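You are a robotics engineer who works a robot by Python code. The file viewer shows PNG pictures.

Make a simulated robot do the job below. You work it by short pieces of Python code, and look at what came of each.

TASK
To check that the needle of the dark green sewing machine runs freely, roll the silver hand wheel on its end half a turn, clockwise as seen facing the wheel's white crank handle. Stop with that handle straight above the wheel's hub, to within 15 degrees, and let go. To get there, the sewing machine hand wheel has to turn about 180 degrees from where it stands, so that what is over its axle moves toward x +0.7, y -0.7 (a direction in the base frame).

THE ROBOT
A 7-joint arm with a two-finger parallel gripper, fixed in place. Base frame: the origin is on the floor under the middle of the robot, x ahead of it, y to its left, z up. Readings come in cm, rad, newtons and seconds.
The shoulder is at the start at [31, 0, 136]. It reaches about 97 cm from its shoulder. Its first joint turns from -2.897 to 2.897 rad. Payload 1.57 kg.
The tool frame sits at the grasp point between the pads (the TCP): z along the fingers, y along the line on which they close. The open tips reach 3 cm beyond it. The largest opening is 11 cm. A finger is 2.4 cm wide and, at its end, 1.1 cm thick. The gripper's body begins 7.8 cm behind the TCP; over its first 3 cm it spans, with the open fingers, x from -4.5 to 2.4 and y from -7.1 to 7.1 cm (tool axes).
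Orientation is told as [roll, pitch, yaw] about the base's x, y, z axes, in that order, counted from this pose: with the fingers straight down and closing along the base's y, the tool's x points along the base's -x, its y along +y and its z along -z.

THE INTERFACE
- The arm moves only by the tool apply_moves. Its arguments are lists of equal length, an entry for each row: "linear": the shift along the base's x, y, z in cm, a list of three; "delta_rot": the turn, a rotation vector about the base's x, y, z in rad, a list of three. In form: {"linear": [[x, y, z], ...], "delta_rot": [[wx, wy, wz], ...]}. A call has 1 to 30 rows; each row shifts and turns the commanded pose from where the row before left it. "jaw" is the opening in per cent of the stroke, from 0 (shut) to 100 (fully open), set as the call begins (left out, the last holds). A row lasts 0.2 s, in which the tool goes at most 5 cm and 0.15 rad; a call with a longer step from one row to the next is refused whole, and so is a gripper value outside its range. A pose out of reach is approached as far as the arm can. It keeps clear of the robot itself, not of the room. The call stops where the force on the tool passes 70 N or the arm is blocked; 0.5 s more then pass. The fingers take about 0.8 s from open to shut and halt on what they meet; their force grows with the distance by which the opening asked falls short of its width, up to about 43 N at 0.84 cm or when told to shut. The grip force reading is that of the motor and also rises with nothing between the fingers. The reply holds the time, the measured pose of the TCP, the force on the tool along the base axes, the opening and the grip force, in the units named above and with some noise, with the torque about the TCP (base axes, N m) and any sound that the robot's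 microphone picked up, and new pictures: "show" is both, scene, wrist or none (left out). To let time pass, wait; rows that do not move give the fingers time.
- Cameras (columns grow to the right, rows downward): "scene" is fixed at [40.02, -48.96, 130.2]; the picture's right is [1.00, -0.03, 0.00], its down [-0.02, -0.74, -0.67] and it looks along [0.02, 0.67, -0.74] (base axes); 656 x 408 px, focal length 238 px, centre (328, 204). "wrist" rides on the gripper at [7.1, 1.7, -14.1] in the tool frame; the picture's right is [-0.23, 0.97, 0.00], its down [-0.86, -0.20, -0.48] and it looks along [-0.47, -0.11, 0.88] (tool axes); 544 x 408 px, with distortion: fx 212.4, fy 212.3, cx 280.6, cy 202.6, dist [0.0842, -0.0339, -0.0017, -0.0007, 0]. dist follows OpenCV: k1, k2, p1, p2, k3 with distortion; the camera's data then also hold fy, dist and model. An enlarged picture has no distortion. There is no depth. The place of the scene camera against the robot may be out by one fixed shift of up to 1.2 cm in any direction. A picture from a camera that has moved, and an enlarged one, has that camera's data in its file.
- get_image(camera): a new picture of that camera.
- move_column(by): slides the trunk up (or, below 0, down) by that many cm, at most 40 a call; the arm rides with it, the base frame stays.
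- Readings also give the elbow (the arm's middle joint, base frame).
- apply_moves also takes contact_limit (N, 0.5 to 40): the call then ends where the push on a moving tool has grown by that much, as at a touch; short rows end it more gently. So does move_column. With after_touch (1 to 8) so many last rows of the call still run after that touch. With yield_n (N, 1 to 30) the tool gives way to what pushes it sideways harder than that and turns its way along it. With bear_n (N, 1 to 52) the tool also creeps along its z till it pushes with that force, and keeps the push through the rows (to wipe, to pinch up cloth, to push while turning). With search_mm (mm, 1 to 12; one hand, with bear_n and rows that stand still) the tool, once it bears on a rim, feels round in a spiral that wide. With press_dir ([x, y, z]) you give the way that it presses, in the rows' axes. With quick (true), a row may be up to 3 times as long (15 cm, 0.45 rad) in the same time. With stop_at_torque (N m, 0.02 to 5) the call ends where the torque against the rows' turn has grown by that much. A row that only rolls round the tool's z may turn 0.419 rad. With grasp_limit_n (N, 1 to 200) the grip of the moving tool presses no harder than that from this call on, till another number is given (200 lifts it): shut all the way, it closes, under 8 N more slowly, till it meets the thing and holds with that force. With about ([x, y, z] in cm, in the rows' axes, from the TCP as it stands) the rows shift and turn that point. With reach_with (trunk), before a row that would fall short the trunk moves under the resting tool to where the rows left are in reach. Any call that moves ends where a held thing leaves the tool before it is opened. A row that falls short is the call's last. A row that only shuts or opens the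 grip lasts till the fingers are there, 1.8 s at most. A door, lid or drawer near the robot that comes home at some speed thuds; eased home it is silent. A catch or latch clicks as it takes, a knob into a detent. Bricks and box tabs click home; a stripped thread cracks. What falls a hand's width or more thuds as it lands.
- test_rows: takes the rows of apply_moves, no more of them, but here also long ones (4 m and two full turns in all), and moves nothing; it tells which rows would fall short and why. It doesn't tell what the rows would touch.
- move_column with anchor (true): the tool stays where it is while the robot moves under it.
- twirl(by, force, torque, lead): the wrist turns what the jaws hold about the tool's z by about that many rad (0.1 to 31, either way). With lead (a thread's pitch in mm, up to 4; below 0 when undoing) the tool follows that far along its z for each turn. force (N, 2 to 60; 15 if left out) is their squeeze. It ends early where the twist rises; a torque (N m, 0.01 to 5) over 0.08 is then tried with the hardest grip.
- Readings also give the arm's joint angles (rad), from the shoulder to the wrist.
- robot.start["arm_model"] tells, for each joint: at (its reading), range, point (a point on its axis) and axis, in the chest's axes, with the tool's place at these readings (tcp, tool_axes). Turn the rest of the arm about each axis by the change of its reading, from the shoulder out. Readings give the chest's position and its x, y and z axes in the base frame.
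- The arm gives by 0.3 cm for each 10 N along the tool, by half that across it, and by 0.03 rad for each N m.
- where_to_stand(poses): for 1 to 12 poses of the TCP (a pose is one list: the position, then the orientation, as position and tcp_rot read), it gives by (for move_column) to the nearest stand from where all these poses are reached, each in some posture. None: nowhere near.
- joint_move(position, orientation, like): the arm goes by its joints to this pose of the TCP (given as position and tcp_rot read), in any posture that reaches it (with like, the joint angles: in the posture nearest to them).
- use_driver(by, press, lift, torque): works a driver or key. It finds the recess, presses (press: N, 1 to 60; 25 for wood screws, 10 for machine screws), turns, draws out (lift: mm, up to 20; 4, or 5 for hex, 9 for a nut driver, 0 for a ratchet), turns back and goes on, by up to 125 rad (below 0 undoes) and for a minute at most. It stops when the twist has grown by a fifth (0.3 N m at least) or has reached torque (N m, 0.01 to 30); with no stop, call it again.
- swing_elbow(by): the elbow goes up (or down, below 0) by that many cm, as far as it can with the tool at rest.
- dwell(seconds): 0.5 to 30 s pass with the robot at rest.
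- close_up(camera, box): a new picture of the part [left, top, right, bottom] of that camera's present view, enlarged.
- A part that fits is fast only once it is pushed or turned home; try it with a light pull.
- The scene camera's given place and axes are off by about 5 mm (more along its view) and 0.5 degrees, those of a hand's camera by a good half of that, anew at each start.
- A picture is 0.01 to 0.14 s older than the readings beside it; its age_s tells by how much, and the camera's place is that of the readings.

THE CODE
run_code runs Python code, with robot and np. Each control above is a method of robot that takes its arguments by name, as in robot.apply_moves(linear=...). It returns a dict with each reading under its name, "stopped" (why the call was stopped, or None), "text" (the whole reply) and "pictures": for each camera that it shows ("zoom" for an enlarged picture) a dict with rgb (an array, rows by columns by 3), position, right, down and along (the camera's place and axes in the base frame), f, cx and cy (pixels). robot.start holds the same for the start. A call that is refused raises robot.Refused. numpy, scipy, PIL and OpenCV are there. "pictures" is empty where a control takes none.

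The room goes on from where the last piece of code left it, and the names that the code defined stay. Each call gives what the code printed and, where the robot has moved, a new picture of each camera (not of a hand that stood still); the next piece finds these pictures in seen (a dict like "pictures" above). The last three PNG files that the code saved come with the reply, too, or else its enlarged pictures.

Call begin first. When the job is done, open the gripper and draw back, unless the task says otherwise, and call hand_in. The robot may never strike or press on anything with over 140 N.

Request:
begin()

```text
The code runs in /workdir/runs/start0.
time: 0.0
position: [53.54, 6.17, 95.94]
tcp_rot: [-0.002, 0.003, 0.001]
contact_force: [0.6, -0.3, 0.6]
wrist_torque: [-0.01, -0.02, 0.01]
width: 11.02
grip_force: 0.1
joint angles: [1.436, -0.918, -1.141, 2.56, -0.873, -1.904, -0.881]
elbow: [30.61, 29.63, 111.3]
trunk travel left (down, up): [-53.5, 7.5]
chest position: [31.07, 0.1, 135.88]
chest axes: [[1.0, -0.0002, -0.0004], [0.0002, 1.0, -0.0007], [0.0004, 0.0007, 1.0]]
at 0 s; pictures: scene, wrist
```

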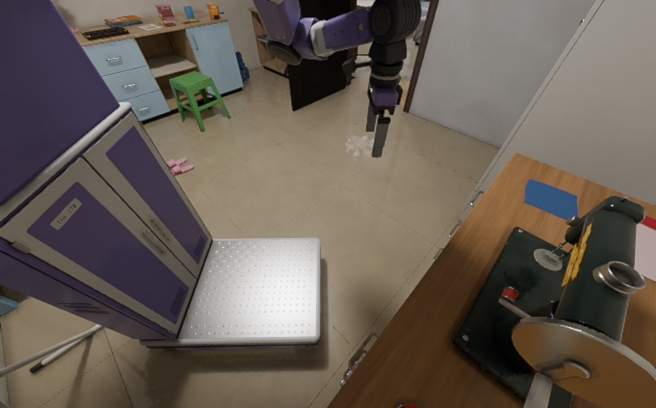

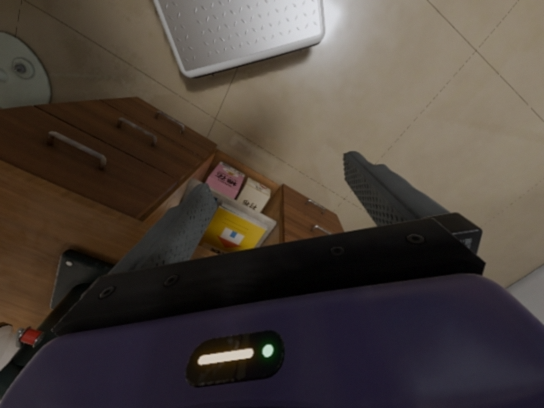

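```python
print(robot.start.keys())
print(robot.start["arm_model"])
for k,v in robot.start["pictures"].items():
    print(k,{a:b for a,b in v.items() if a!='rgb'})
r=robot.close_up(camera="scene", box=[440,180,656,408])
print(r['text'])
```

```text
dict_keys(['stopped', 'text', 'time', 'position', 'tcp_rot', 'contact_force', 'wrist_torque', 'width', 'grip_force', 'joint angles', 'elbow', 'trunk travel left (down, up)', 'chest position', 'chest axes', 'pictures', 'arm_model'])
{'at': [1.43693, -0.91717, -1.14162, 2.56005, -0.87214, -1.90468, -0.88122], 'range': [[-2.86234, 2.86234], [-1.46608, 2.16421], [-2.56563, 2.56563], [0.03491, 2.56563], [-2.86234, 2.86234], [-2.00713, 2.00713], [-3.00197, 3.00197]], 'point': [[-0.05, -0.1, 10.09], [-0.05, -0.09, 0.09], [-1.26, 8.92, -6.87], [-0.53, 29.46, -24.35], [8.74, 22.8, -23.13], [22.59, 6.03, -15.63], [22.58, 6.03, -22.63]], 'axis': [[0.0004, 0.0007, -1.0], [-0.991, -0.1335, -0.0004], [-0.1058, 0.7872, -0.6075], [-0.3383, -0.603, -0.7225], [0.6021, -0.7287, 0.3263], [-0.7714, -0.6364, 0.0022], [-0.0027, -0.0002, -1.0]], 'slides': [False, False, False, False, False, False, False], 'tcp': [22.53, 6.02, -39.93], 'tool_axes': [[-1.0, -0.0002, 0.0027], [-0.0002, 1.0, -0.0002], [-0.0027, -0.0002, -1.0]]}
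scene {'position': array([ 40.02, -48.96, 130.2 ]), 'right': array([ 0.9997, -0.0256,  0.    ]), 'down': array([-0.019 , -0.7423, -0.6698]), 'along': array([ 0.0171,  0.6696, -0.7426]), 'f': 237.6, 'cx': 328.0, 'cy': 204.0, 'age_s': 0.043}
wrist {'position': array([ 46.57,   7.81, 109.91]), 'right': array([ 0.2275,  0.9737, -0.0026]), 'down': array([ 0.8566, -0.1988,  0.4761]), 'along': array([ 0.4631, -0.1105, -0.8794]), 'f': 212.4, 'cx': 280.6, 'cy': 202.6, 'fy': 212.3, 'dist': array([ 0.0842, -0.0339, -0.0017, -0.0007,  0.    ]), 'model': 'radial', 'age_s': 0.048}
1.79 times; it has an f, cx and cy of its own
at 0 s; pictures: 002_zoom.png
```

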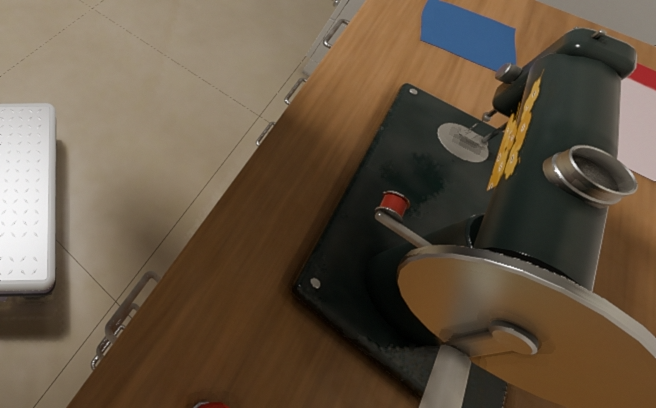

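```python
import cv2
from scipy.spatial.transform import Rotation as Rot
from PIL import Image
def ray(p,u,v):
    if 'dist' in p and p.get('dist') is not None:
        K=np.array([[p['f'],0,p['cx']],[0,p.get('fy',p['f']),p['cy']],[0,0,1]])
        x,y=cv2.undistortPoints(np.array([[[u,v]]],float),K,np.array(p['dist'],float))[0,0]
    else:
        x,y=(u-p['cx'])/p['f'],(v-p['cy'])/p['f']
    d=np.array(p['right'])*x+np.array(p['down'])*y+np.array(p['along'])
    return np.array(p['position'],float),d/np.linalg.norm(d)
def proj(p,X):
    X=np.atleast_2d(X)-np.array(p['position'])
    c=np.stack([X@p['right'],X@p['down'],X@p['along']],1)
    K=np.array([[p['f'],0,p['cx']],[0,p.get('fy',p['f']),p['cy']],[0,0,1]])
    d=np.array(p['dist'],float) if p.get('dist') is not None else np.zeros(5)
    return cv2.projectPoints(c,np.zeros(3),np.zeros(3),K,d)[0][:,0]
def tri(rays):
    A=np.zeros((3,3));b=np.zeros(3)
    for o,d in rays:
        M=np.eye(3)-np.outer(d,d);A+=M;b+=M@o
    X=np.linalg.solve(A,b)
    return X,[round(float(np.linalg.norm(np.cross(X-o,d))),2) for o,d in rays]
S0=robot.start['pictures']['scene'];W0=robot.start['pictures']['wrist']
print(tri([ray(S0,520,231),ray(W0,68,264)]))
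print(tri([ray(S0,511,294),ray(W0,30,337)]))
print(ray(S0,575,372))
```

```text
(array([ 66.73934094, -25.74277866,  92.79094037]), [7.74, 7.74])
(array([ 70.0887958 , -34.6756436 ,  91.30083579]), [0.3, 0.3])
(array([ 40.02, -48.96, 130.2 ]), array([ 0.64919546,  0.07353282, -0.7570589 ]))
at 0 s; pictures: none, as the robot has not moved
```

```python
print(tri([ray(S0,465,337),ray(W0,68,264)]))
R0=np.array([[-1,0,0],[0,1,0],[0,0,-1.]]).T
def rpy2R(rpy): return Rot.from_euler('xyz',rpy).as_matrix()@R0
def R2rpy(R): return Rot.from_matrix(R@R0.T).as_euler('xyz')
last={'r':robot.start}
def cur():
    r=last['r'];return np.array(r['position'],float),rpy2R(r['tcp_rot'])
def rows_to(p,R,step=3.0,ang=0.1,frm=None):
    p0,Rc=cur() if frm is None else frm
    dp=np.array(p,float)-p0
    w=Rot.from_matrix(R@Rc.T).as_rotvec()
    n=int(max(1,np.ceil(np.linalg.norm(dp)/step),np.ceil(np.linalg.norm(w)/ang)))
    return [list(dp/n)]*n,[list(w/n)]*n
def go(p,R,step=3.0,ang=0.1,**kw):
    L,W=rows_to(p,R,step,ang)
    for i in range(0,len(L),30):
        r=robot.apply_moves(linear=L[i:i+30],delta_rot=W[i:i+30],**kw);last['r']=r
        if r['stopped']: break
    print(r['text']);return r
def test(p,R,frm=None):
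    L,W=rows_to(p,R,10,0.3)
    print(robot.test_rows(linear=L,delta_rot=W)['text'])
R1=rpy2R([0,-0.2,-0.7])
test([55,-15,115],R1)
```

```text
(array([ 66.84164315, -37.94047483,  78.72586586]), [0.02, 0.02])
would fall short: row 1, 2, 3 (row 1: joint 4 at its end (1 is at the shoulder); short by 9.3 cm and 0.244 rad; the last pose is in reach with the trunk moved by -15.0 cm; with reach_with the robot looks for a place from which the rows are in reach)
at 0 s; pictures: scene, wrist
```

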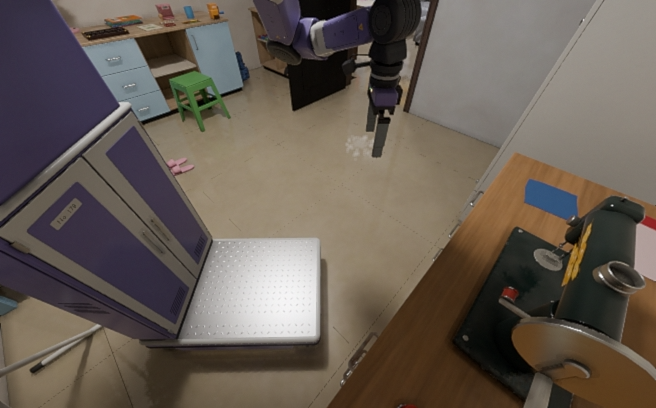

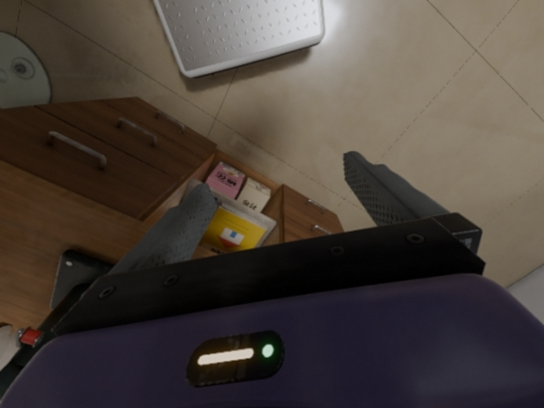

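```python
def onz(p,u,v,z):
    o,d=ray(p,u,v);return o+d*(z-o[2])/d[2]
for uv in [(330,408),(516,153),(655,210),(402,406)]: print(uv,onz(S0,*uv,76.5))
for uv in [(520,231),(465,337)]: print(uv,onz(S0,*uv,78.7))
for z in (95,100,105): print(z,onz(S0,575,372,z),onz(S0,618,276,z+5),onz(S0,620,203,z+5))
print(onz(W0,0,160,76.5),onz(W0,140,219,76.5))
am=robot.start['arm_model']
def fk(q,chest=None):
    chest=np.array(last['r']['chest position']) if chest is None else np.array(chest)
    T=np.eye(4);pts=[]
    for i in range(7):
        a=np.array(am['axis'][i]);a=a/np.linalg.norm(a);p=np.array(am['point'][i])
        pts.append(T[:3,:3]@p+T[:3,3]+chest)
        Rm=Rot.from_rotvec(a*(q[i]-am['at'][i])).as_matrix()
        M=np.eye(4);M[:3,:3]=Rm;M[:3,3]=p-Rm@p
        T=T@M
    return T[:3,:3]@np.array(am['tcp'])+T[:3,3]+chest, T[:3,:3]@np.array(am['tool_axes']).T, np.array(pts)
print(fk(robot.start['joint angles']))
for p,rp in [([62,-15,108],[0,-0.2,-0.7]),([60,-15,104],[0,-0.3,-0.7]),([62,-10,104],[0,-0.5,-0.9])]:
    test(p,rpy2R(rp))
```

```text
(330, 408) [ 40.39500694 -47.65359902  76.5       ]
(516, 153) [112.85275808  23.5579524   76.5       ]
(655, 210) [138.47193422  -5.43356823  76.5       ]
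(402, 406) [ 52.80203255 -47.709757    76.5       ]
(520, 231) [ 91.77574426 -13.44711378  78.7       ]
(465, 337) [ 66.88180583 -37.93095556  78.7       ]
95 [ 70.20481161 -45.5410383   95.        ] [ 79.35264001 -35.75618494 100.        ] [ 90.8758343  -22.78179381 100.        ]
100 [ 65.91719633 -46.02668627 100.        ] [ 72.84061352 -37.94224703 105.        ] [ 82.45599418 -27.1159339  105.        ]
105 [ 61.62958104 -46.51233424 105.        ] [ 66.32858702 -40.12830913 110.        ] [ 74.03615407 -31.450074   110.        ]
[ 47.11043133 -37.05861491  76.5       ] [ 61.72458639 -22.0034179   76.5       ]
(array([53.56830245,  6.13854603, 95.9400582 ]), array([[-9.99997418e-01, -2.91837540e-04, -3.52259975e-03],
       [-2.90721820e-04,  9.99999887e-01, -4.70297349e-04],
       [ 3.52269671e-03, -4.69810514e-04, -9.99997350e-01]]), array([[3.10200000e+01, 0.00000000e+00, 1.45970000e+02],
       [3.10199972e+01, 9.99627870e-03, 1.35970000e+02],
       [2.98008438e+01, 9.02458536e+00, 1.29017544e+02],
       [3.05090019e+01, 2.95781980e+01, 1.11552653e+02],
       [3.97836938e+01, 2.29227297e+01, 1.12761674e+02],
       [5.36482915e+01, 6.15511179e+00, 1.20239997e+02],
       [5.36325328e+01, 6.15322248e+00, 1.13240008e+02]]))
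would fall short: row 1, 2, 3 (row 1: joint 4 at its end (1 is at the shoulder); short by 7.6 cm and 0.209 rad; another posture of the arm reaches the last pose; with reach_with the robot looks for a place from which the rows are in reach)
would fall short: row 1, 2, 3 (row 1: joint 4 at its end (1 is at the shoulder); short by 7.4 cm and 0.227 rad; the last pose is in reach with the trunk moved by 5.0 cm; with reach_with the robot looks for a place from which the rows are in reach)
would fall short: row 1, 2, 3, 4 (row 1: joint 4 at its end (1 is at the shoulder); short by 4.6 cm and 0.227 rad; the last pose is in reach with the trunk moved by 5.0 cm; with reach_with the robot looks for a place from which the rows are in reach)
at 0 s; pictures: scene, wrist
```

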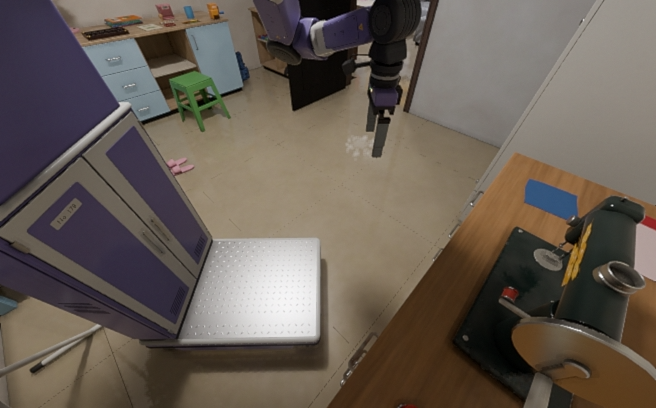

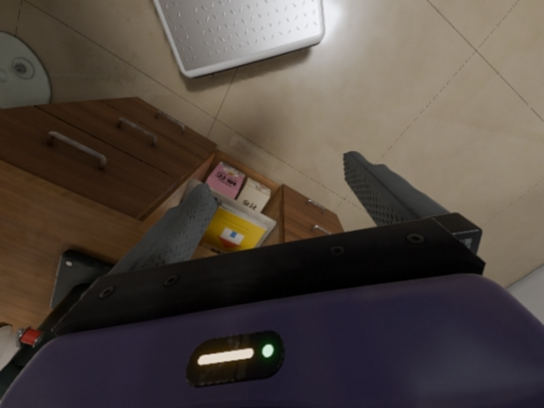

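```python
r=robot.move_column(by=7);last['r']=r;print(r['text'])
test([55,-8,102],rpy2R([0,0,-0.5]))
r=go([55,-8,102],rpy2R([0,0,-0.5]))
test([48,-24,102],rpy2R([0,-0.1,-0.8]))
```

```text
time: 1.4
position: [53.62, 6.13, 102.74]
tcp_rot: [-0.002, 0.003, 0.001]
contact_force: [0.9, 0.3, 1.1]
wrist_torque: [0.05, 0.04, -0.02]
width: 11.02
grip_force: 0.0
joint angles: [1.435, -0.916, -1.14, 2.559, -0.871, -1.902, -0.88]
elbow: [30.52, 29.58, 118.5]
trunk travel left (down, up): [-60.5, 0.5]
chest position: [31.12, 0.09, 142.91]
chest axes: [[1.0, 0.0, -0.0004], [0.0, 1.0, -0.0007], [0.0004, 0.0007, 1.0]]
every row is in reach
time: 3.7
position: [55.26, -7.9, 102.47]
tcp_rot: [0.003, 0.001, -0.501]
contact_force: [-0.1, -0.3, 0.0]
wrist_torque: [-0.01, 0.0, -0.01]
width: 11.02
grip_force: 0.0
joint angles: [2.147, -1.072, -1.154, 2.503, -0.951, -1.747, -1.059]
elbow: [51.98, 25.98, 123.31]
joints allow a turn about the tool's z of: [4.189, -2.094]
trunk travel left (down, up): [-60.5, 0.5]
chest position: [30.95, -0.01, 142.88]
chest axes: [[1.0, -0.0001, -0.0005], [0.0001, 1.0, -0.0005], [0.0005, 0.0005, 1.0]]
every row is in reach
at 4 s; pictures: scene, wrist
```

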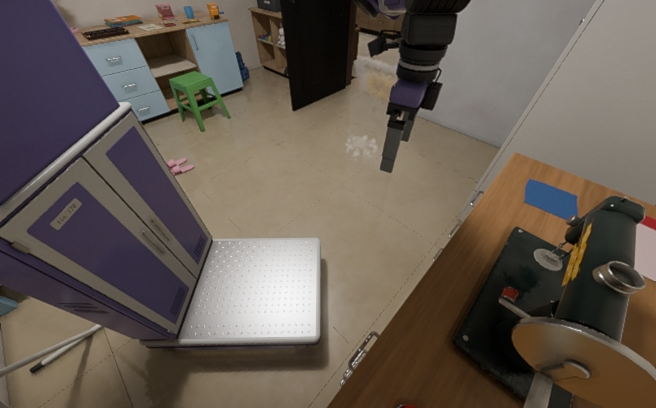

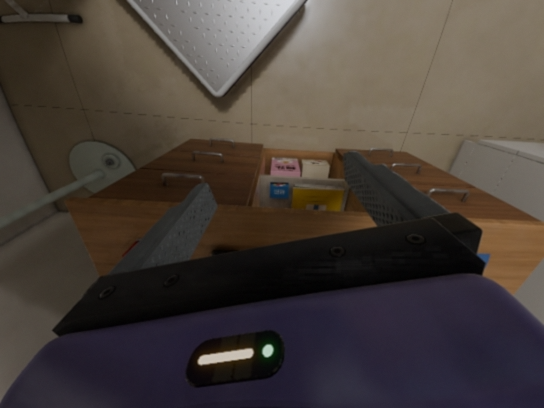

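```python
W1=seen['wrist']
print(tri([ray(W0,22,68),ray(W1,110,161)]), onz(W1,110,161,3))
print(onz(W1,62,198,76.5),onz(W1,535,222,76.5))
o,d=ray(W1,0,228);print(o,d)
test([53,-24,101],rpy2R([0,-0.7,-0.8]))
test([54,-22,100],rpy2R([0,-0.6,-0.9]))
```

```text
(array([ 19.14195204, -88.92897661,   9.54465769]), [0.12, 0.12]) [ 17.12450029 -94.22554858   3.        ]
[ 36.03561097 -49.49203083  76.5       ] [106.42877433  20.02215015  76.5       ]
[ 49.91  -3.15 116.53] [-0.25251785 -0.81961573 -0.5142614 ]
would fall short: row 1, 2, 3 (row 1: joint 4 at its end (1 is at the shoulder); short by 1.6 cm and 0.07 rad; another posture of the arm reaches the last pose; with reach_with the robot looks for a place from which the rows are in reach)
would fall short: row 2 (row 2: joint 4 at its end (1 is at the shoulder); short by 2.5 cm and 0.122 rad; another posture of the arm reaches the last pose; with reach_with the robot looks for a place from which the rows are in reach)
at 4 s; pictures: scene, wrist
```

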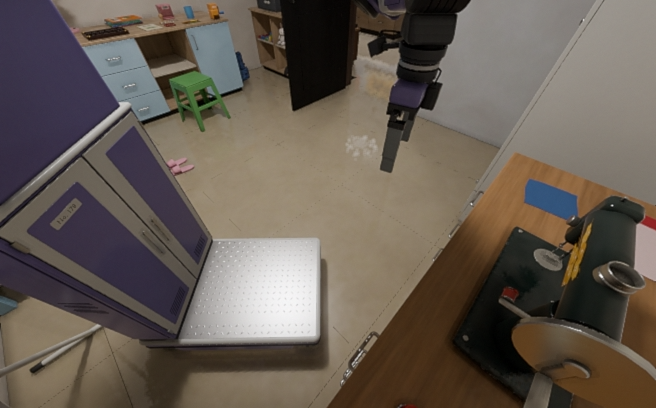

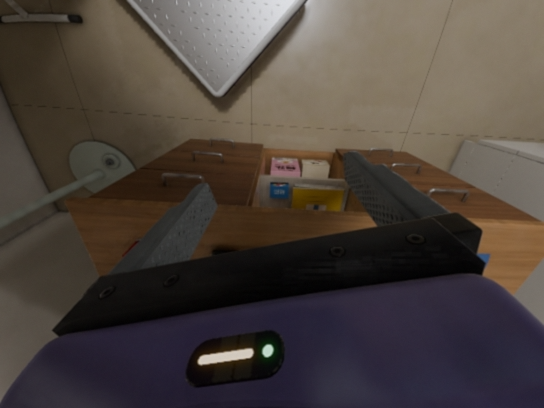

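```python
def testpath(ps):
    frm=cur();L=[];W=[]
    for p,R in ps:
        l,w=rows_to(p,R,8,0.25,frm=frm);L+=l;W+=w;frm=(np.array(p,float),R)
    print(len(L),robot.test_rows(linear=L,delta_rot=W)['text'])
ps=[([48,-27,101],rpy2R([0,-0.1,-0.6])),([51,-32,102],rpy2R([0,-0.8,-0.6]))]
testpath(ps)
r=go(*ps[0])
```

```text
6 every row is in reach
time: 5.6
position: [47.72, -27.29, 100.83]
tcp_rot: [0.003, -0.099, -0.595]
contact_force: [0.2, 0.8, -0.4]
wrist_torque: [0.0, 0.0, 0.01]
width: 11.02
grip_force: 0.1
joint angles: [2.85, -0.833, -1.276, 2.354, -0.742, -1.89, -1.422]
elbow: [58.48, 4.44, 116.46]
joints allow a turn about the tool's z of: [4.363, -1.745]
trunk travel left (down, up): [-60.5, 0.5]
chest position: [31.07, -0.04, 142.96]
chest axes: [[1.0, 0.0002, -0.0005], [-0.0002, 1.0, 0.0001], [0.0005, -0.0001, 1.0]]
at 6 s; pictures: scene, wrist
```

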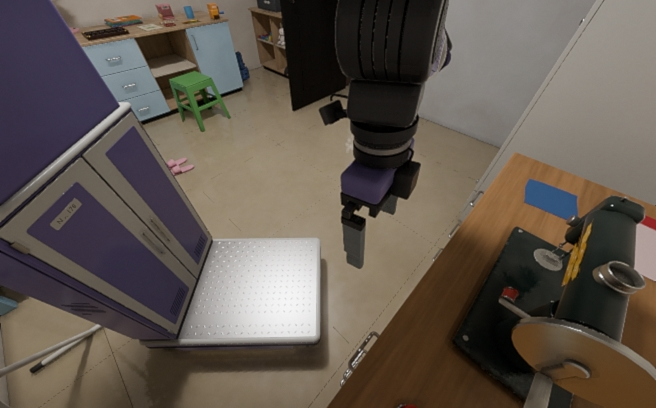

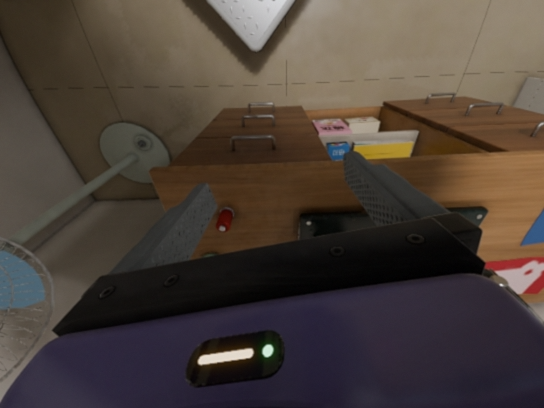

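```python
W2=seen['wrist']
p=[49,-32,101];R=rpy2R([0,-0.85,-0.6])
testpath([(p,R)])
r=go(p,R)
```

```text
4 every row is in reach
time: 7.7
position: [49.04, -31.86, 100.9]
tcp_rot: [0.002, -0.854, -0.605]
contact_force: [-0.3, 0.7, -1.0]
wrist_torque: [0.0, 0.02, 0.0]
width: 11.02
grip_force: 0.0
joint angles: [2.812, -0.75, -0.796, 2.388, 0.354, -1.792, -1.485]
elbow: [54.64, 5.24, 113.38]
joints allow a turn about the tool's z of: [4.538, -2.094]
trunk travel left (down, up): [-60.5, 0.5]
chest position: [31.06, -0.05, 142.92]
chest axes: [[1.0, 0.0, -0.0004], [0.0, 1.0, 0.0], [0.0004, 0.0, 1.0]]
at 8 s; pictures: scene, wrist
```

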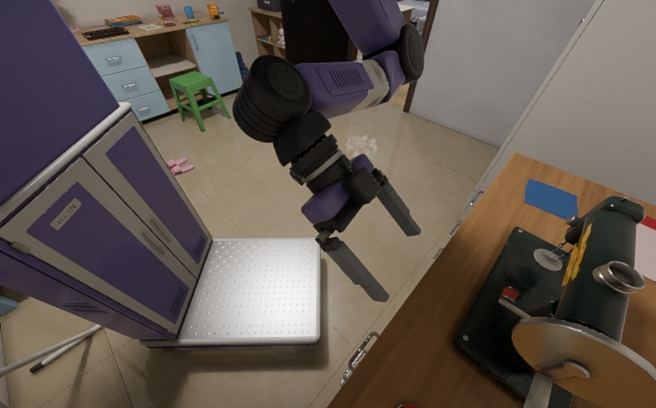

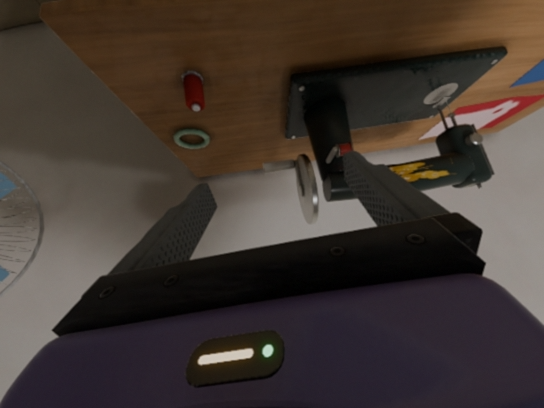

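```python
W3=seen['wrist']
Z3=robot.close_up(camera='wrist',box=[240,120,380,240])['pictures']['zoom']
ZS=robot.close_up(camera='scene',box=[490,290,656,408])['pictures']['zoom']
for Z in (Z3,ZS): print({a:b for a,b in Z.items() if a!='rgb'},Z['rgb'].shape)
```

```text
{'position': array([ 37.35, -21.69, 104.73]), 'right': array([0.677 , 0.7156, 0.1721]), 'down': array([ 0.0508, -0.2788,  0.959 ]), 'along': array([ 0.7342, -0.6405, -0.2252]), 'f': 732.8, 'cx': 172.9, 'cy': 280.7, 'age_s': 0.026} (410, 544, 3)
{'position': array([ 40.02, -48.96, 130.2 ]), 'right': array([ 0.9997, -0.0256,  0.    ]), 'down': array([-0.019 , -0.7423, -0.6698]), 'along': array([ 0.0171,  0.6696, -0.7426]), 'f': 821.5, 'cx': -478.1, 'cy': -297.4, 'age_s': 0.088} (408, 656, 3)
at 8 s; pictures: 023_zoom.png, 024_zoom.png
```

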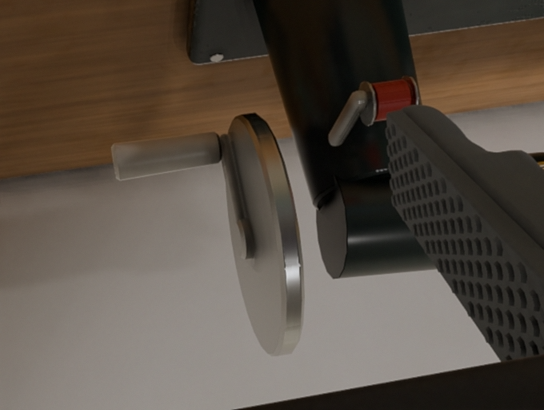

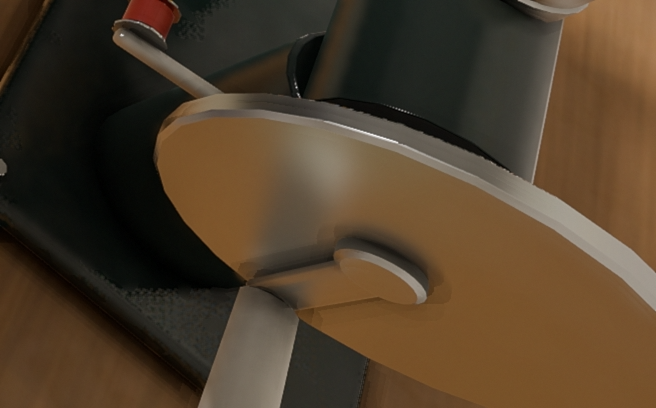

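```python
hub,e=tri([ray(Z3,243,238),ray(ZS,379,277)]);print(hub,e)
hb,e=tri([ray(Z3,220,148),ray(ZS,271,300)]);print(hb,e)
ax=np.array([0.713,0.70,0]);ax/=np.linalg.norm(ax)
lat=np.array([ax[1],-ax[0],0]);up=np.array([0,0,1.])
def onplane(p,u,v,P,n):
    o,d=ray(p,u,v);return o+d*((P-o)@n)/(d@n)
tip=onplane(Z3,115,162,hb,lat);print(tip,(tip-hb)@ax)
print(onplane(Z3,165,139,hb,lat),onplane(Z3,168,171,hb,lat))
print(onplane(Z3,245,113,hub,lat),onplane(Z3,282,355,hub,lat))
# base corners
print(tri([ray(S0,465,337),ray(W3,302,88),ray(W2,308,223)]))
print(tri([ray(S0,520,231),ray(W3,494,61),ray(W2,479,216)]))
print('red',tri([ray(W3,196,107),ray(W2,222,228)]),tri([ray(W3,193,78),ray(W2,226,212)]))
print('ring',onz(W3,191,139,77.5))
```

```text
[ 71.5013423  -45.33675018  93.53136258] [0.2, 0.2]
[ 71.27017031 -45.44364152  87.83483315] [0.26, 0.26]
[ 66.59213664 -50.03638145  87.59129174] -6.555704316890409
[ 68.86268665 -47.80722996  86.60251299] [ 68.74000394 -47.92767582  88.64902081]
[ 72.57167158 -44.28593602  85.64009157] [ 71.98134262 -44.86550162 100.51135461]
(array([ 67.10174328, -37.93895784,  77.76207941]), [0.3, 0.36, 0.32])
(array([ 93.02313894, -12.68392474,  77.40645311]), [0.11, 0.16, 0.16])
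red (array([ 53.74214893, -50.96140917,  78.68216662]), [0.14, 0.14]) (array([ 53.38142491, -50.37113093,  73.7684072 ]), [0.26, 0.26])
ring [ 58.09076465 -61.99052281  77.5       ]
at 8 s; pictures: none, as the robot has not moved
```

```python
from scipy.optimize import least_squares
ax=np.array([25.92,25.25,0]);ax/=np.linalg.norm(ax);lat=np.array([ax[1],-ax[0],0])
lo,hi=np.array(am['range']).T
def ik(p,R,q0,chest,reg=0.02):
    def f(q):
        P,Rm,_=fk(q,chest)
        return np.r_[(P-p),20*Rot.from_matrix(Rm@R.T).as_rotvec(),reg*(q-q0)]
    s=least_squares(f,np.clip(q0,lo+1e-3,hi-1e-3),bounds=(lo,hi),max_nfev=60)
    return s.x,np.linalg.norm(s.fun[:6])
def hpos(th,a=-4.0,rad=5.7): return hub+ax*a+Rot.from_rotvec(ax*th).apply(-up*rad)
print(hpos(0),hpos(np.pi/2),hpos(np.pi))
def frame(z,x):
    z=z/np.linalg.norm(z);x=x-z*(x@z);x/=np.linalg.norm(x);return np.stack([x,np.cross(z,x),z],1)
RA=frame(ax,up)
poses=[list(hpos(t))+list(R2rpy(Rot.from_rotvec(ax*t).as_matrix()@RA)) for t in np.linspace(0,np.pi,5)]
poses.append(list(hpos(0,-11))+list(R2rpy(RA)))
print(robot.where_to_stand(poses=poses)['text'])
rng=np.random.default_rng(0)
import time
t0=time.time()
for cz in (100,110,120):
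    for k in range(8):
        q,e=ik(hpos(0),RA,rng.uniform(lo,hi),[31,0,cz],reg=0.001)
        if e<0.1: print(cz,q.round(2),fk(q,[31,0,cz])[2][3].round(0))
print(time.time()-t0)
```

```text
[ 68.63612645 -48.12790373  87.83136258] [ 64.65873264 -44.04497115  93.53136258] [ 68.63612645 -48.12790373  99.23136258]
solution.py:74: UserWarning: Gimbal lock detected. Setting third angle to zero since it is not possible to uniquely determine all angles.
by: None
100 [ 1.29  1.01 -0.05  0.81 -1.41  2.01 -1.29] [ 41. -33.  83.]
100 [ 1.39  1.03 -0.33  0.81 -1.19  1.91 -1.32] [ 38. -34.  84.]
100 [-1.52 -1.21  2.01  0.81 -0.56  1.67 -1.52] [ 33. -37.  88.]
100 [ 1.41  1.04 -0.38  0.81 -1.16  1.89 -1.33] [ 38. -34.  84.]
110 [ 1.48  1.38 -2.13  0.5  -2.82 -1.76  1.13] [ 38. -37. 101.]
110 [-1.62 -1.23  1.65  0.5   2.85 -1.76  1.3 ] [ 37. -36.  97.]
110 [ 1.38  1.04 -0.47  0.5  -1.2   1.93 -1.65] [ 39. -34.  94.]
110 [ 1.51  1.2  -1.38  0.5  -0.39  1.77 -1.81] [ 37. -36.  97.]
110 [ 1.39  1.05 -0.51  0.5  -1.16  1.92 -1.65] [ 39. -34.  94.]
4.808945655822754
at 8 s; pictures: scene, wrist
```

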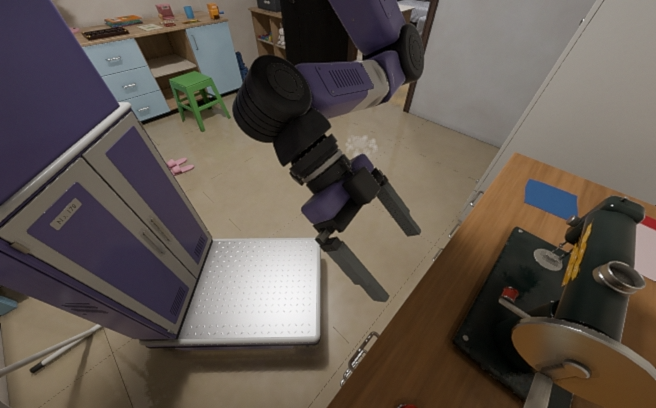

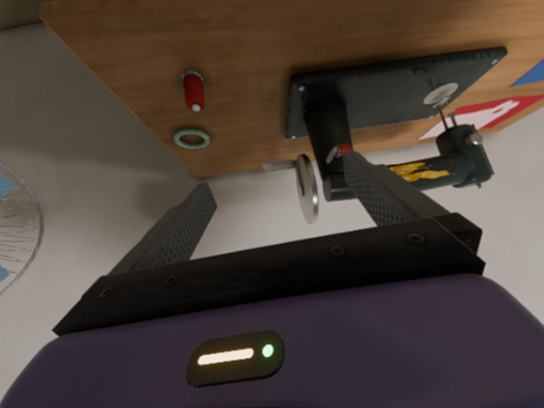

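```python
def Rg(a,phi,s=-1):
    a=np.radians(a);phi=np.radians(phi)
    n=lat*np.cos(phi)-up*np.sin(phi)
    return frame(np.cos(a)*ax+np.sin(a)*n,s*ax)
RG=Rg(60,45);print(RG,R2rpy(RG))
pre=hpos(0)-16*RG[:,2];print(pre)
ps=[(pre,RG),(hpos(0),RG)]+[(hpos(t),RG) for t in np.radians([30,60,90,120,150,180])]+[(hpos(np.pi)-12*RG[:,2],RG)]
testpath(ps)
print(robot.where_to_stand(poses=[list(p)+list(R2rpy(R)) for p,R in ps])['text'])
for cz in (143,135,128):
    q=np.array(last['r']['joint angles'])
    print(cz)
    for p,R in ps:
        q,e=ik(p,R,q,[31,0,cz]);P=fk(q,[31,0,cz])[2];print(q.round(2),round(e,2),P[3].round(0),P[5].round(0))
```

```text
[[-0.37363198 -0.4934109   0.78545836]
 [-0.85755417  0.50650339 -0.08975061]
 [-0.35355339 -0.70710678 -0.61237244]] [-0.85707195 -0.36136712  1.15990199]
[ 56.06879276 -46.69189402  97.62932155]
16 every row is in reach
by: -10.0
143
[ 2.14  0.28 -0.87  1.66  1.03 -1.4  -2.18] 0.0 [ 26. -13. 107.] [ 37. -45. 112.]
[ 1.74  0.42 -0.87  1.19  1.12 -0.94 -2.24] 0.0 [ 31. -18. 109.] [ 50. -46. 103.]
[ 1.84  0.33 -0.88  1.33  1.04 -1.03 -2.22] 0.0 [ 30. -15. 108.] [ 48. -44. 103.]
[ 1.91  0.26 -0.87  1.47  0.98 -1.13 -2.19] 0.0 [ 30. -13. 107.] [ 46. -42. 106.]
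[ 1.94  0.24 -0.87  1.58  0.94 -1.2  -2.13] 0.0 [ 29. -12. 107.] [ 46. -42. 108.]
[ 1.92  0.28 -0.87  1.63  0.94 -1.23 -2.06] 0.0 [ 29. -13. 107.] [ 46. -42. 111.]
[ 1.87  0.35 -0.86  1.61  0.96 -1.22 -1.99] 0.0 [ 29. -16. 108.] [ 48. -44. 113.]
[ 1.79  0.43 -0.85  1.53  0.99 -1.17 -1.96] 0.0 [ 30. -19. 110.] [ 50. -46. 114.]
[ 2.    0.38 -0.8   1.81  1.02 -1.47 -1.93] 0.0 [ 27. -16. 109.] [ 40. -45. 121.]
135
[ 2.1   0.35 -0.83  1.82  1.05 -1.51 -1.99] 0.0 [ 26. -15. 100.] [ 37. -45. 112.]
[ 1.79  0.42 -0.87  1.44  1.02 -1.1  -2.03] 0.0 [ 30. -18. 101.] [ 50. -46. 103.]
[ 1.87  0.34 -0.87  1.56  0.97 -1.18 -2.03] 0.0 [ 29. -15. 100.] [ 48. -44. 103.]
[ 1.93  0.29 -0.87  1.68  0.94 -1.27 -2.  ] 0.0 [ 29. -14.  99.] [ 46. -42. 106.]
[ 1.94  0.3  -0.87  1.77  0.93 -1.33 -1.95] 0.0 [ 29. -14.  99.] [ 46. -42. 108.]
[ 1.91  0.35 -0.86  1.8   0.94 -1.36 -1.87] 0.0 [ 29. -15. 100.] [ 46. -42. 111.]
[ 1.86  0.43 -0.85  1.77  0.96 -1.34 -1.81] 0.0 [ 29. -18. 101.] [ 48. -44. 113.]
[ 1.79  0.51 -0.83  1.68  0.99 -1.29 -1.79] 0.0 [ 29. -21. 103.] [ 50. -46. 114.]
[ 1.97  0.51 -0.77  1.92  1.09 -1.55 -1.74] 0.0 [ 25. -20. 103.] [ 40. -45. 121.]
128
[ 2.04  0.45 -0.77  1.93  1.1  -1.59 -1.83] 0.0 [ 25. -18.  95.] [ 37. -45. 112.]
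[ 1.79  0.46 -0.84  1.6   0.98 -1.23 -1.88] 0.0 [ 30. -19.  95.] [ 50. -46. 103.]
[ 1.86  0.39 -0.84  1.72  0.95 -1.3  -1.88] 0.0 [ 29. -17.  94.] [ 48. -44. 103.]
[ 1.9   0.36 -0.84  1.82  0.94 -1.38 -1.84] 0.0 [ 29. -16.  93.] [ 46. -42. 106.]
[ 1.9   0.38 -0.83  1.89  0.95 -1.43 -1.78] 0.0 [ 28. -17.  94.] [ 46. -42. 108.]
[ 1.87  0.44 -0.82  1.91  0.97 -1.45 -1.71] 0.0 [ 28. -19.  95.] [ 46. -42. 111.]
[ 1.81  0.52 -0.8   1.87  0.99 -1.44 -1.66] 0.0 [ 28. -21.  96.] [ 48. -44. 113.]
[ 1.75  0.59 -0.78  1.78  1.01 -1.39 -1.65] 0.0 [ 29. -24.  98.] [ 50. -46. 114.]
[ 1.92  0.63 -0.71  1.97  1.16 -1.61 -1.59] 0.0 [ 25. -24.  99.] [ 40. -45. 121.]
at 8 s; pictures: scene, wrist
```

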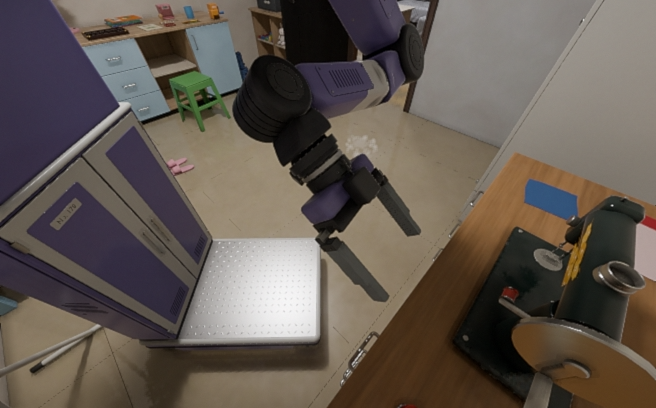

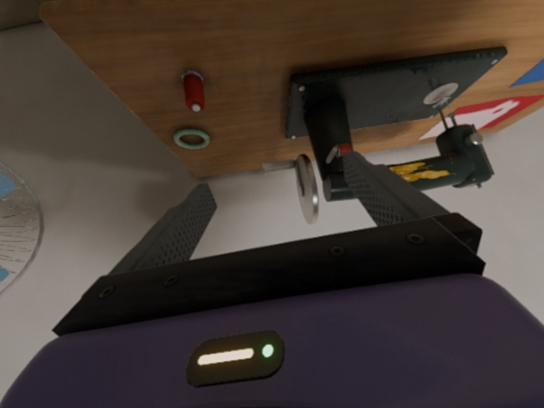

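```python
r=go(pre,RG,step=2,ang=0.08)
r=robot.move_column(by=-8,anchor=True);last['r']=r;print(r['text'])
```

```text
time: 11.8
position: [56.01, -46.69, 97.79]
tcp_rot: [-0.855, -0.364, 1.158]
contact_force: [-0.6, 0.5, 0.5]
wrist_torque: [0.0, 0.01, -0.01]
width: 11.02
grip_force: 0.1
joint angles: [2.157, 0.293, -0.897, 1.665, 1.037, -1.393, -2.166]
elbow: [26.17, -12.55, 107.09]
joints allow a turn about the tool's z of: [5.236, -0.873]
trunk travel left (down, up): [-60.5, 0.5]
chest position: [31.07, -0.13, 142.87]
chest axes: [[1.0, 0.0001, -0.0003], [-0.0001, 1.0, 0.0006], [0.0003, -0.0006, 1.0]]
time: 13.7
position: [56.0, -46.69, 97.79]
tcp_rot: [-0.856, -0.365, 1.156]
contact_force: [-0.3, 0.5, -0.2]
wrist_torque: [-0.01, 0.03, 0.01]
width: 11.02
grip_force: 0.0
joint angles: [2.143, 0.37, -0.887, 1.826, 1.066, -1.484, -1.972]
elbow: [24.71, -15.05, 100.4]
trunk travel left (down, up): [-52.5, 8.5]
chest position: [31.03, -0.11, 135.1]
chest axes: [[1.0, 0.0, -0.0003], [0.0, 1.0, 0.0005], [0.0003, -0.0005, 1.0]]
at 14 s; pictures: scene, wrist
```

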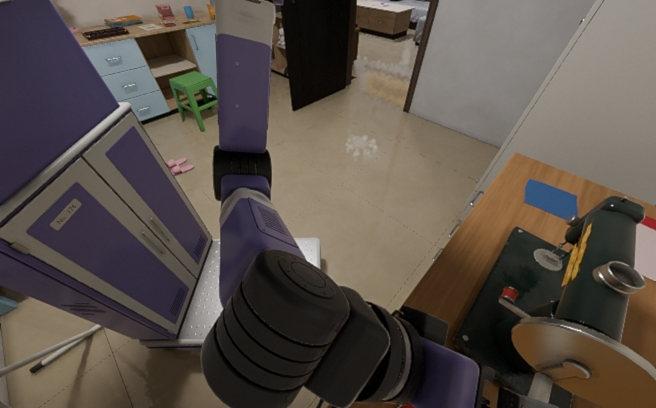

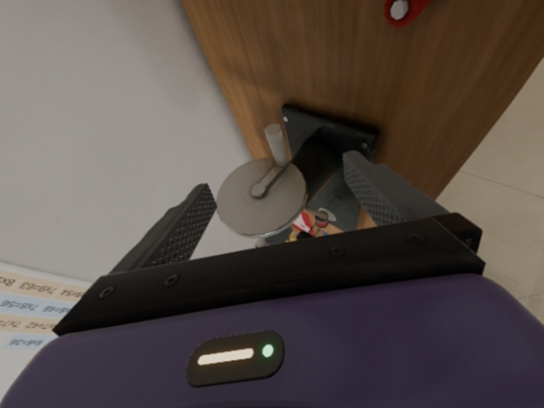

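```python
W4=seen['wrist']
Z4=robot.close_up(camera='wrist',box=[200,115,360,245])['pictures']['zoom']
print({a:b for a,b in Z4.items() if a!='rgb'})
def overlay(p,name,th=0,scale=2,Rw=7.2,rad=5.7):
    im=cv2.resize(p['rgb'],None,fx=scale,fy=scale,interpolation=cv2.INTER_CUBIC).copy()
    def line(X,c):
        uv=(proj(p,np.array(X))+0.5)*scale-0.5
        cv2.polylines(im,[np.round(uv*16).astype(np.int32)],False,c,1,cv2.LINE_AA,4)
    ts=np.linspace(0,2*np.pi,80)
    line([hpos(t,0.5,Rw) for t in ts],(0,255,0))
    line([hub,hpos(th,0,rad),hpos(th,-6.5,rad)],(255,0,0))
    for a in (0,-6.5): line([hpos(th,a,rad)+(lat*np.cos(t)+up*np.sin(t))*1.0 for t in ts],(0,255,255))
    Image.fromarray(im).save(name)
Image.fromarray(cv2.resize(Z4['rgb'],None,fx=2,fy=2,interpolation=cv2.INTER_CUBIC)).save('z4raw.png')
overlay(Z4,'z4.png');overlay(Z3,'z3.png')
```

```text
{'position': array([ 41.52, -50.73, 102.44]), 'right': array([-0.3916,  0.6921, -0.6063]), 'down': array([0.044 , 0.6722, 0.7391]), 'along': array([ 0.9191,  0.2627, -0.2937]), 'f': 676.3, 'cx': 273.6, 'cy': 274.7, 'age_s': 0.037}
at 14 s; pictures: z4raw.png, z4.png, z3.png
```

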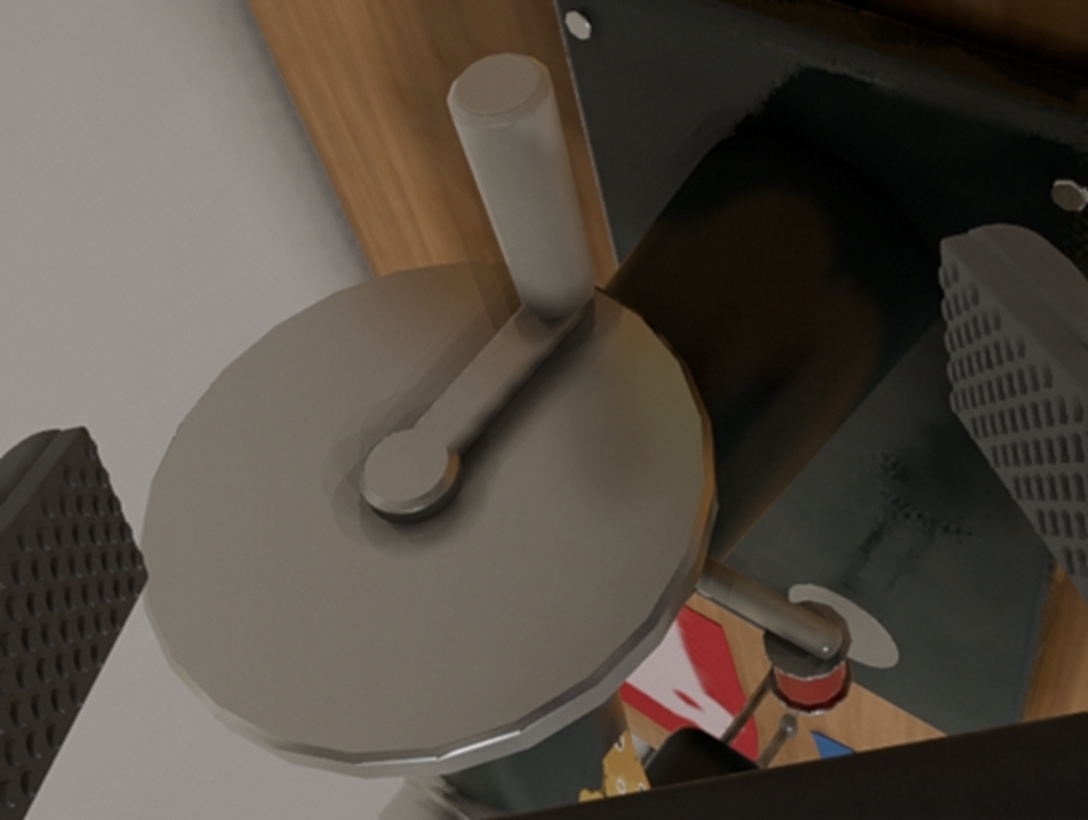

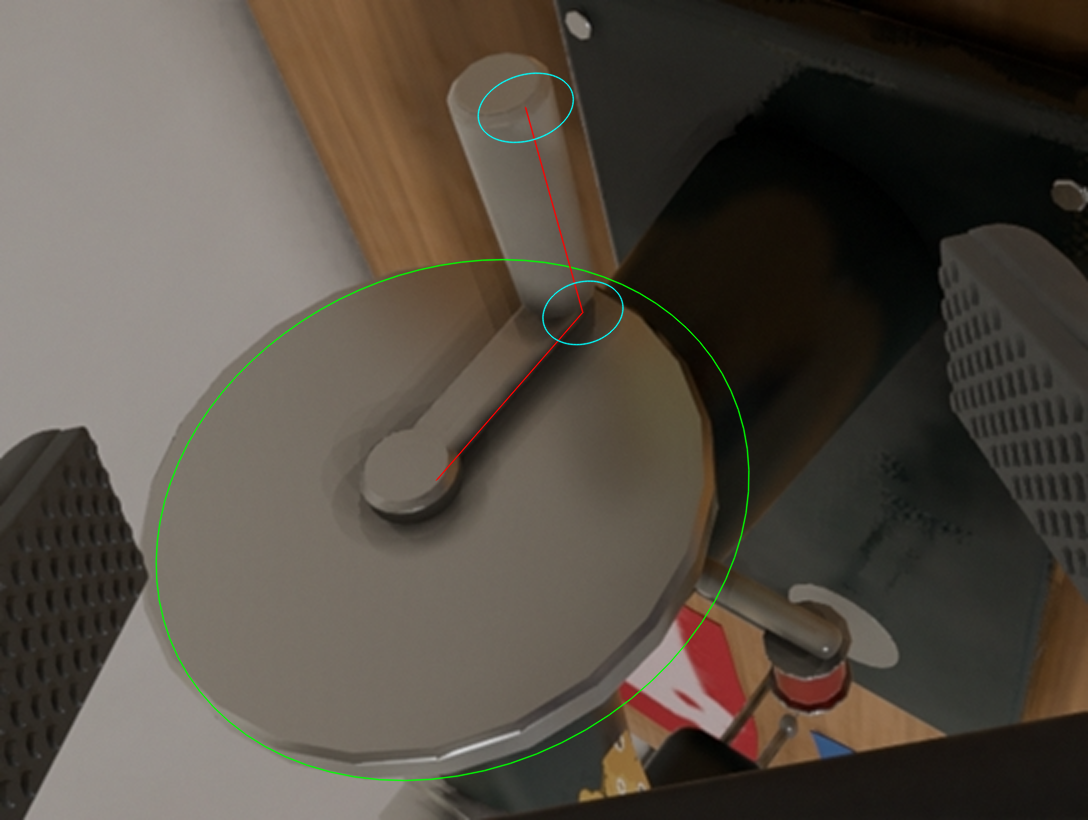

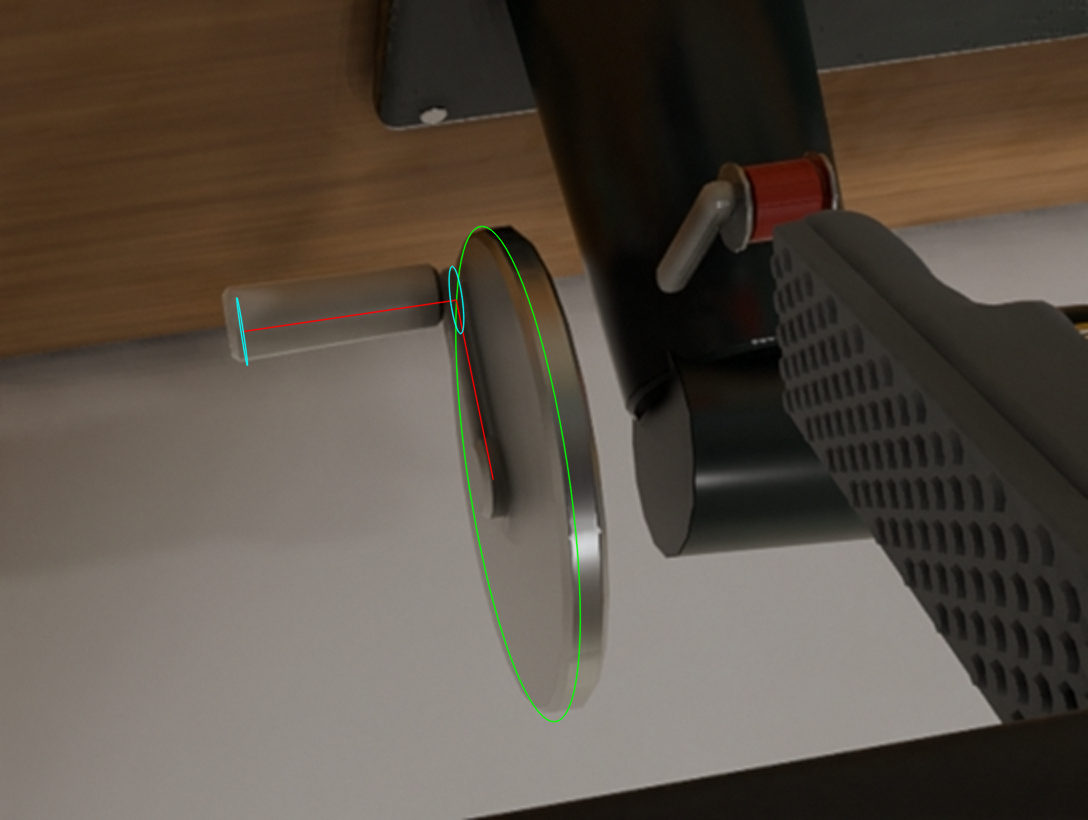

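```python
print('hub',tri([ray(Z3,242,238),ray(Z4,203,235.5)]),tri([ray(ZS,379,277),ray(Z4,203,235.5)]))
print('tip',tri([ray(Z3,114,162),ray(Z4,249,42)]))
print('base',tri([ray(Z3,220,147),ray(Z4,278,145)]))
hub,_=tri([ray(Z3,242,238),ray(Z4,203,235.5),ray(ZS,379,277)]);print(hub,_)
r=go(hpos(0,-4.3)-8*RG[:,2],RG,step=1.5,jaw=55,contact_limit=6)
r=robot.dwell(seconds=0.5);last['r']=r
Z5=robot.close_up(camera='wrist',box=[170,90,390,260])['pictures']['zoom']
Image.fromarray(cv2.resize(Z5['rgb'],None,fx=2,fy=2,interpolation=cv2.INTER_CUBIC)).save('z5raw.png')
overlay(Z5,'z5.png')
```

```text
hub (array([ 71.95910086, -45.88798771,  93.47875958]), [0.26, 0.26]) (array([ 71.52955344, -45.60543518,  93.84067497]), [0.37, 0.37])
tip (array([ 67.1496499 , -50.55223341,  87.49544096]), [0.23, 0.23])
base (array([ 71.91827245, -46.0804336 ,  87.48008801]), [0.23, 0.23])
[ 71.65121386 -45.59899289  93.58924162] [0.27, 0.42, 0.38]
time: 17.4
position: [62.31, -48.01, 92.72]
tcp_rot: [-0.856, -0.361, 1.155]
contact_force: [0.0, -0.6, -0.2]
wrist_torque: [0.01, -0.01, -0.02]
width: 6.11
grip_force: 0.0
joint angles: [1.986, 0.391, -0.897, 1.644, 1.025, -1.29, -2.005]
elbow: [26.96, -16.45, 100.82]
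joints allow a turn about the tool's z of: [5.061, -1.047]
trunk travel left (down, up): [-52.5, 8.5]
chest position: [31.04, -0.12, 135.1]
chest axes: [[1.0, 0.0, -0.0003], [0.0, 1.0, 0.0006], [0.0003, -0.0006, 1.0]]
at 18 s; pictures: scene, wrist, z5raw.png, z5.png
```

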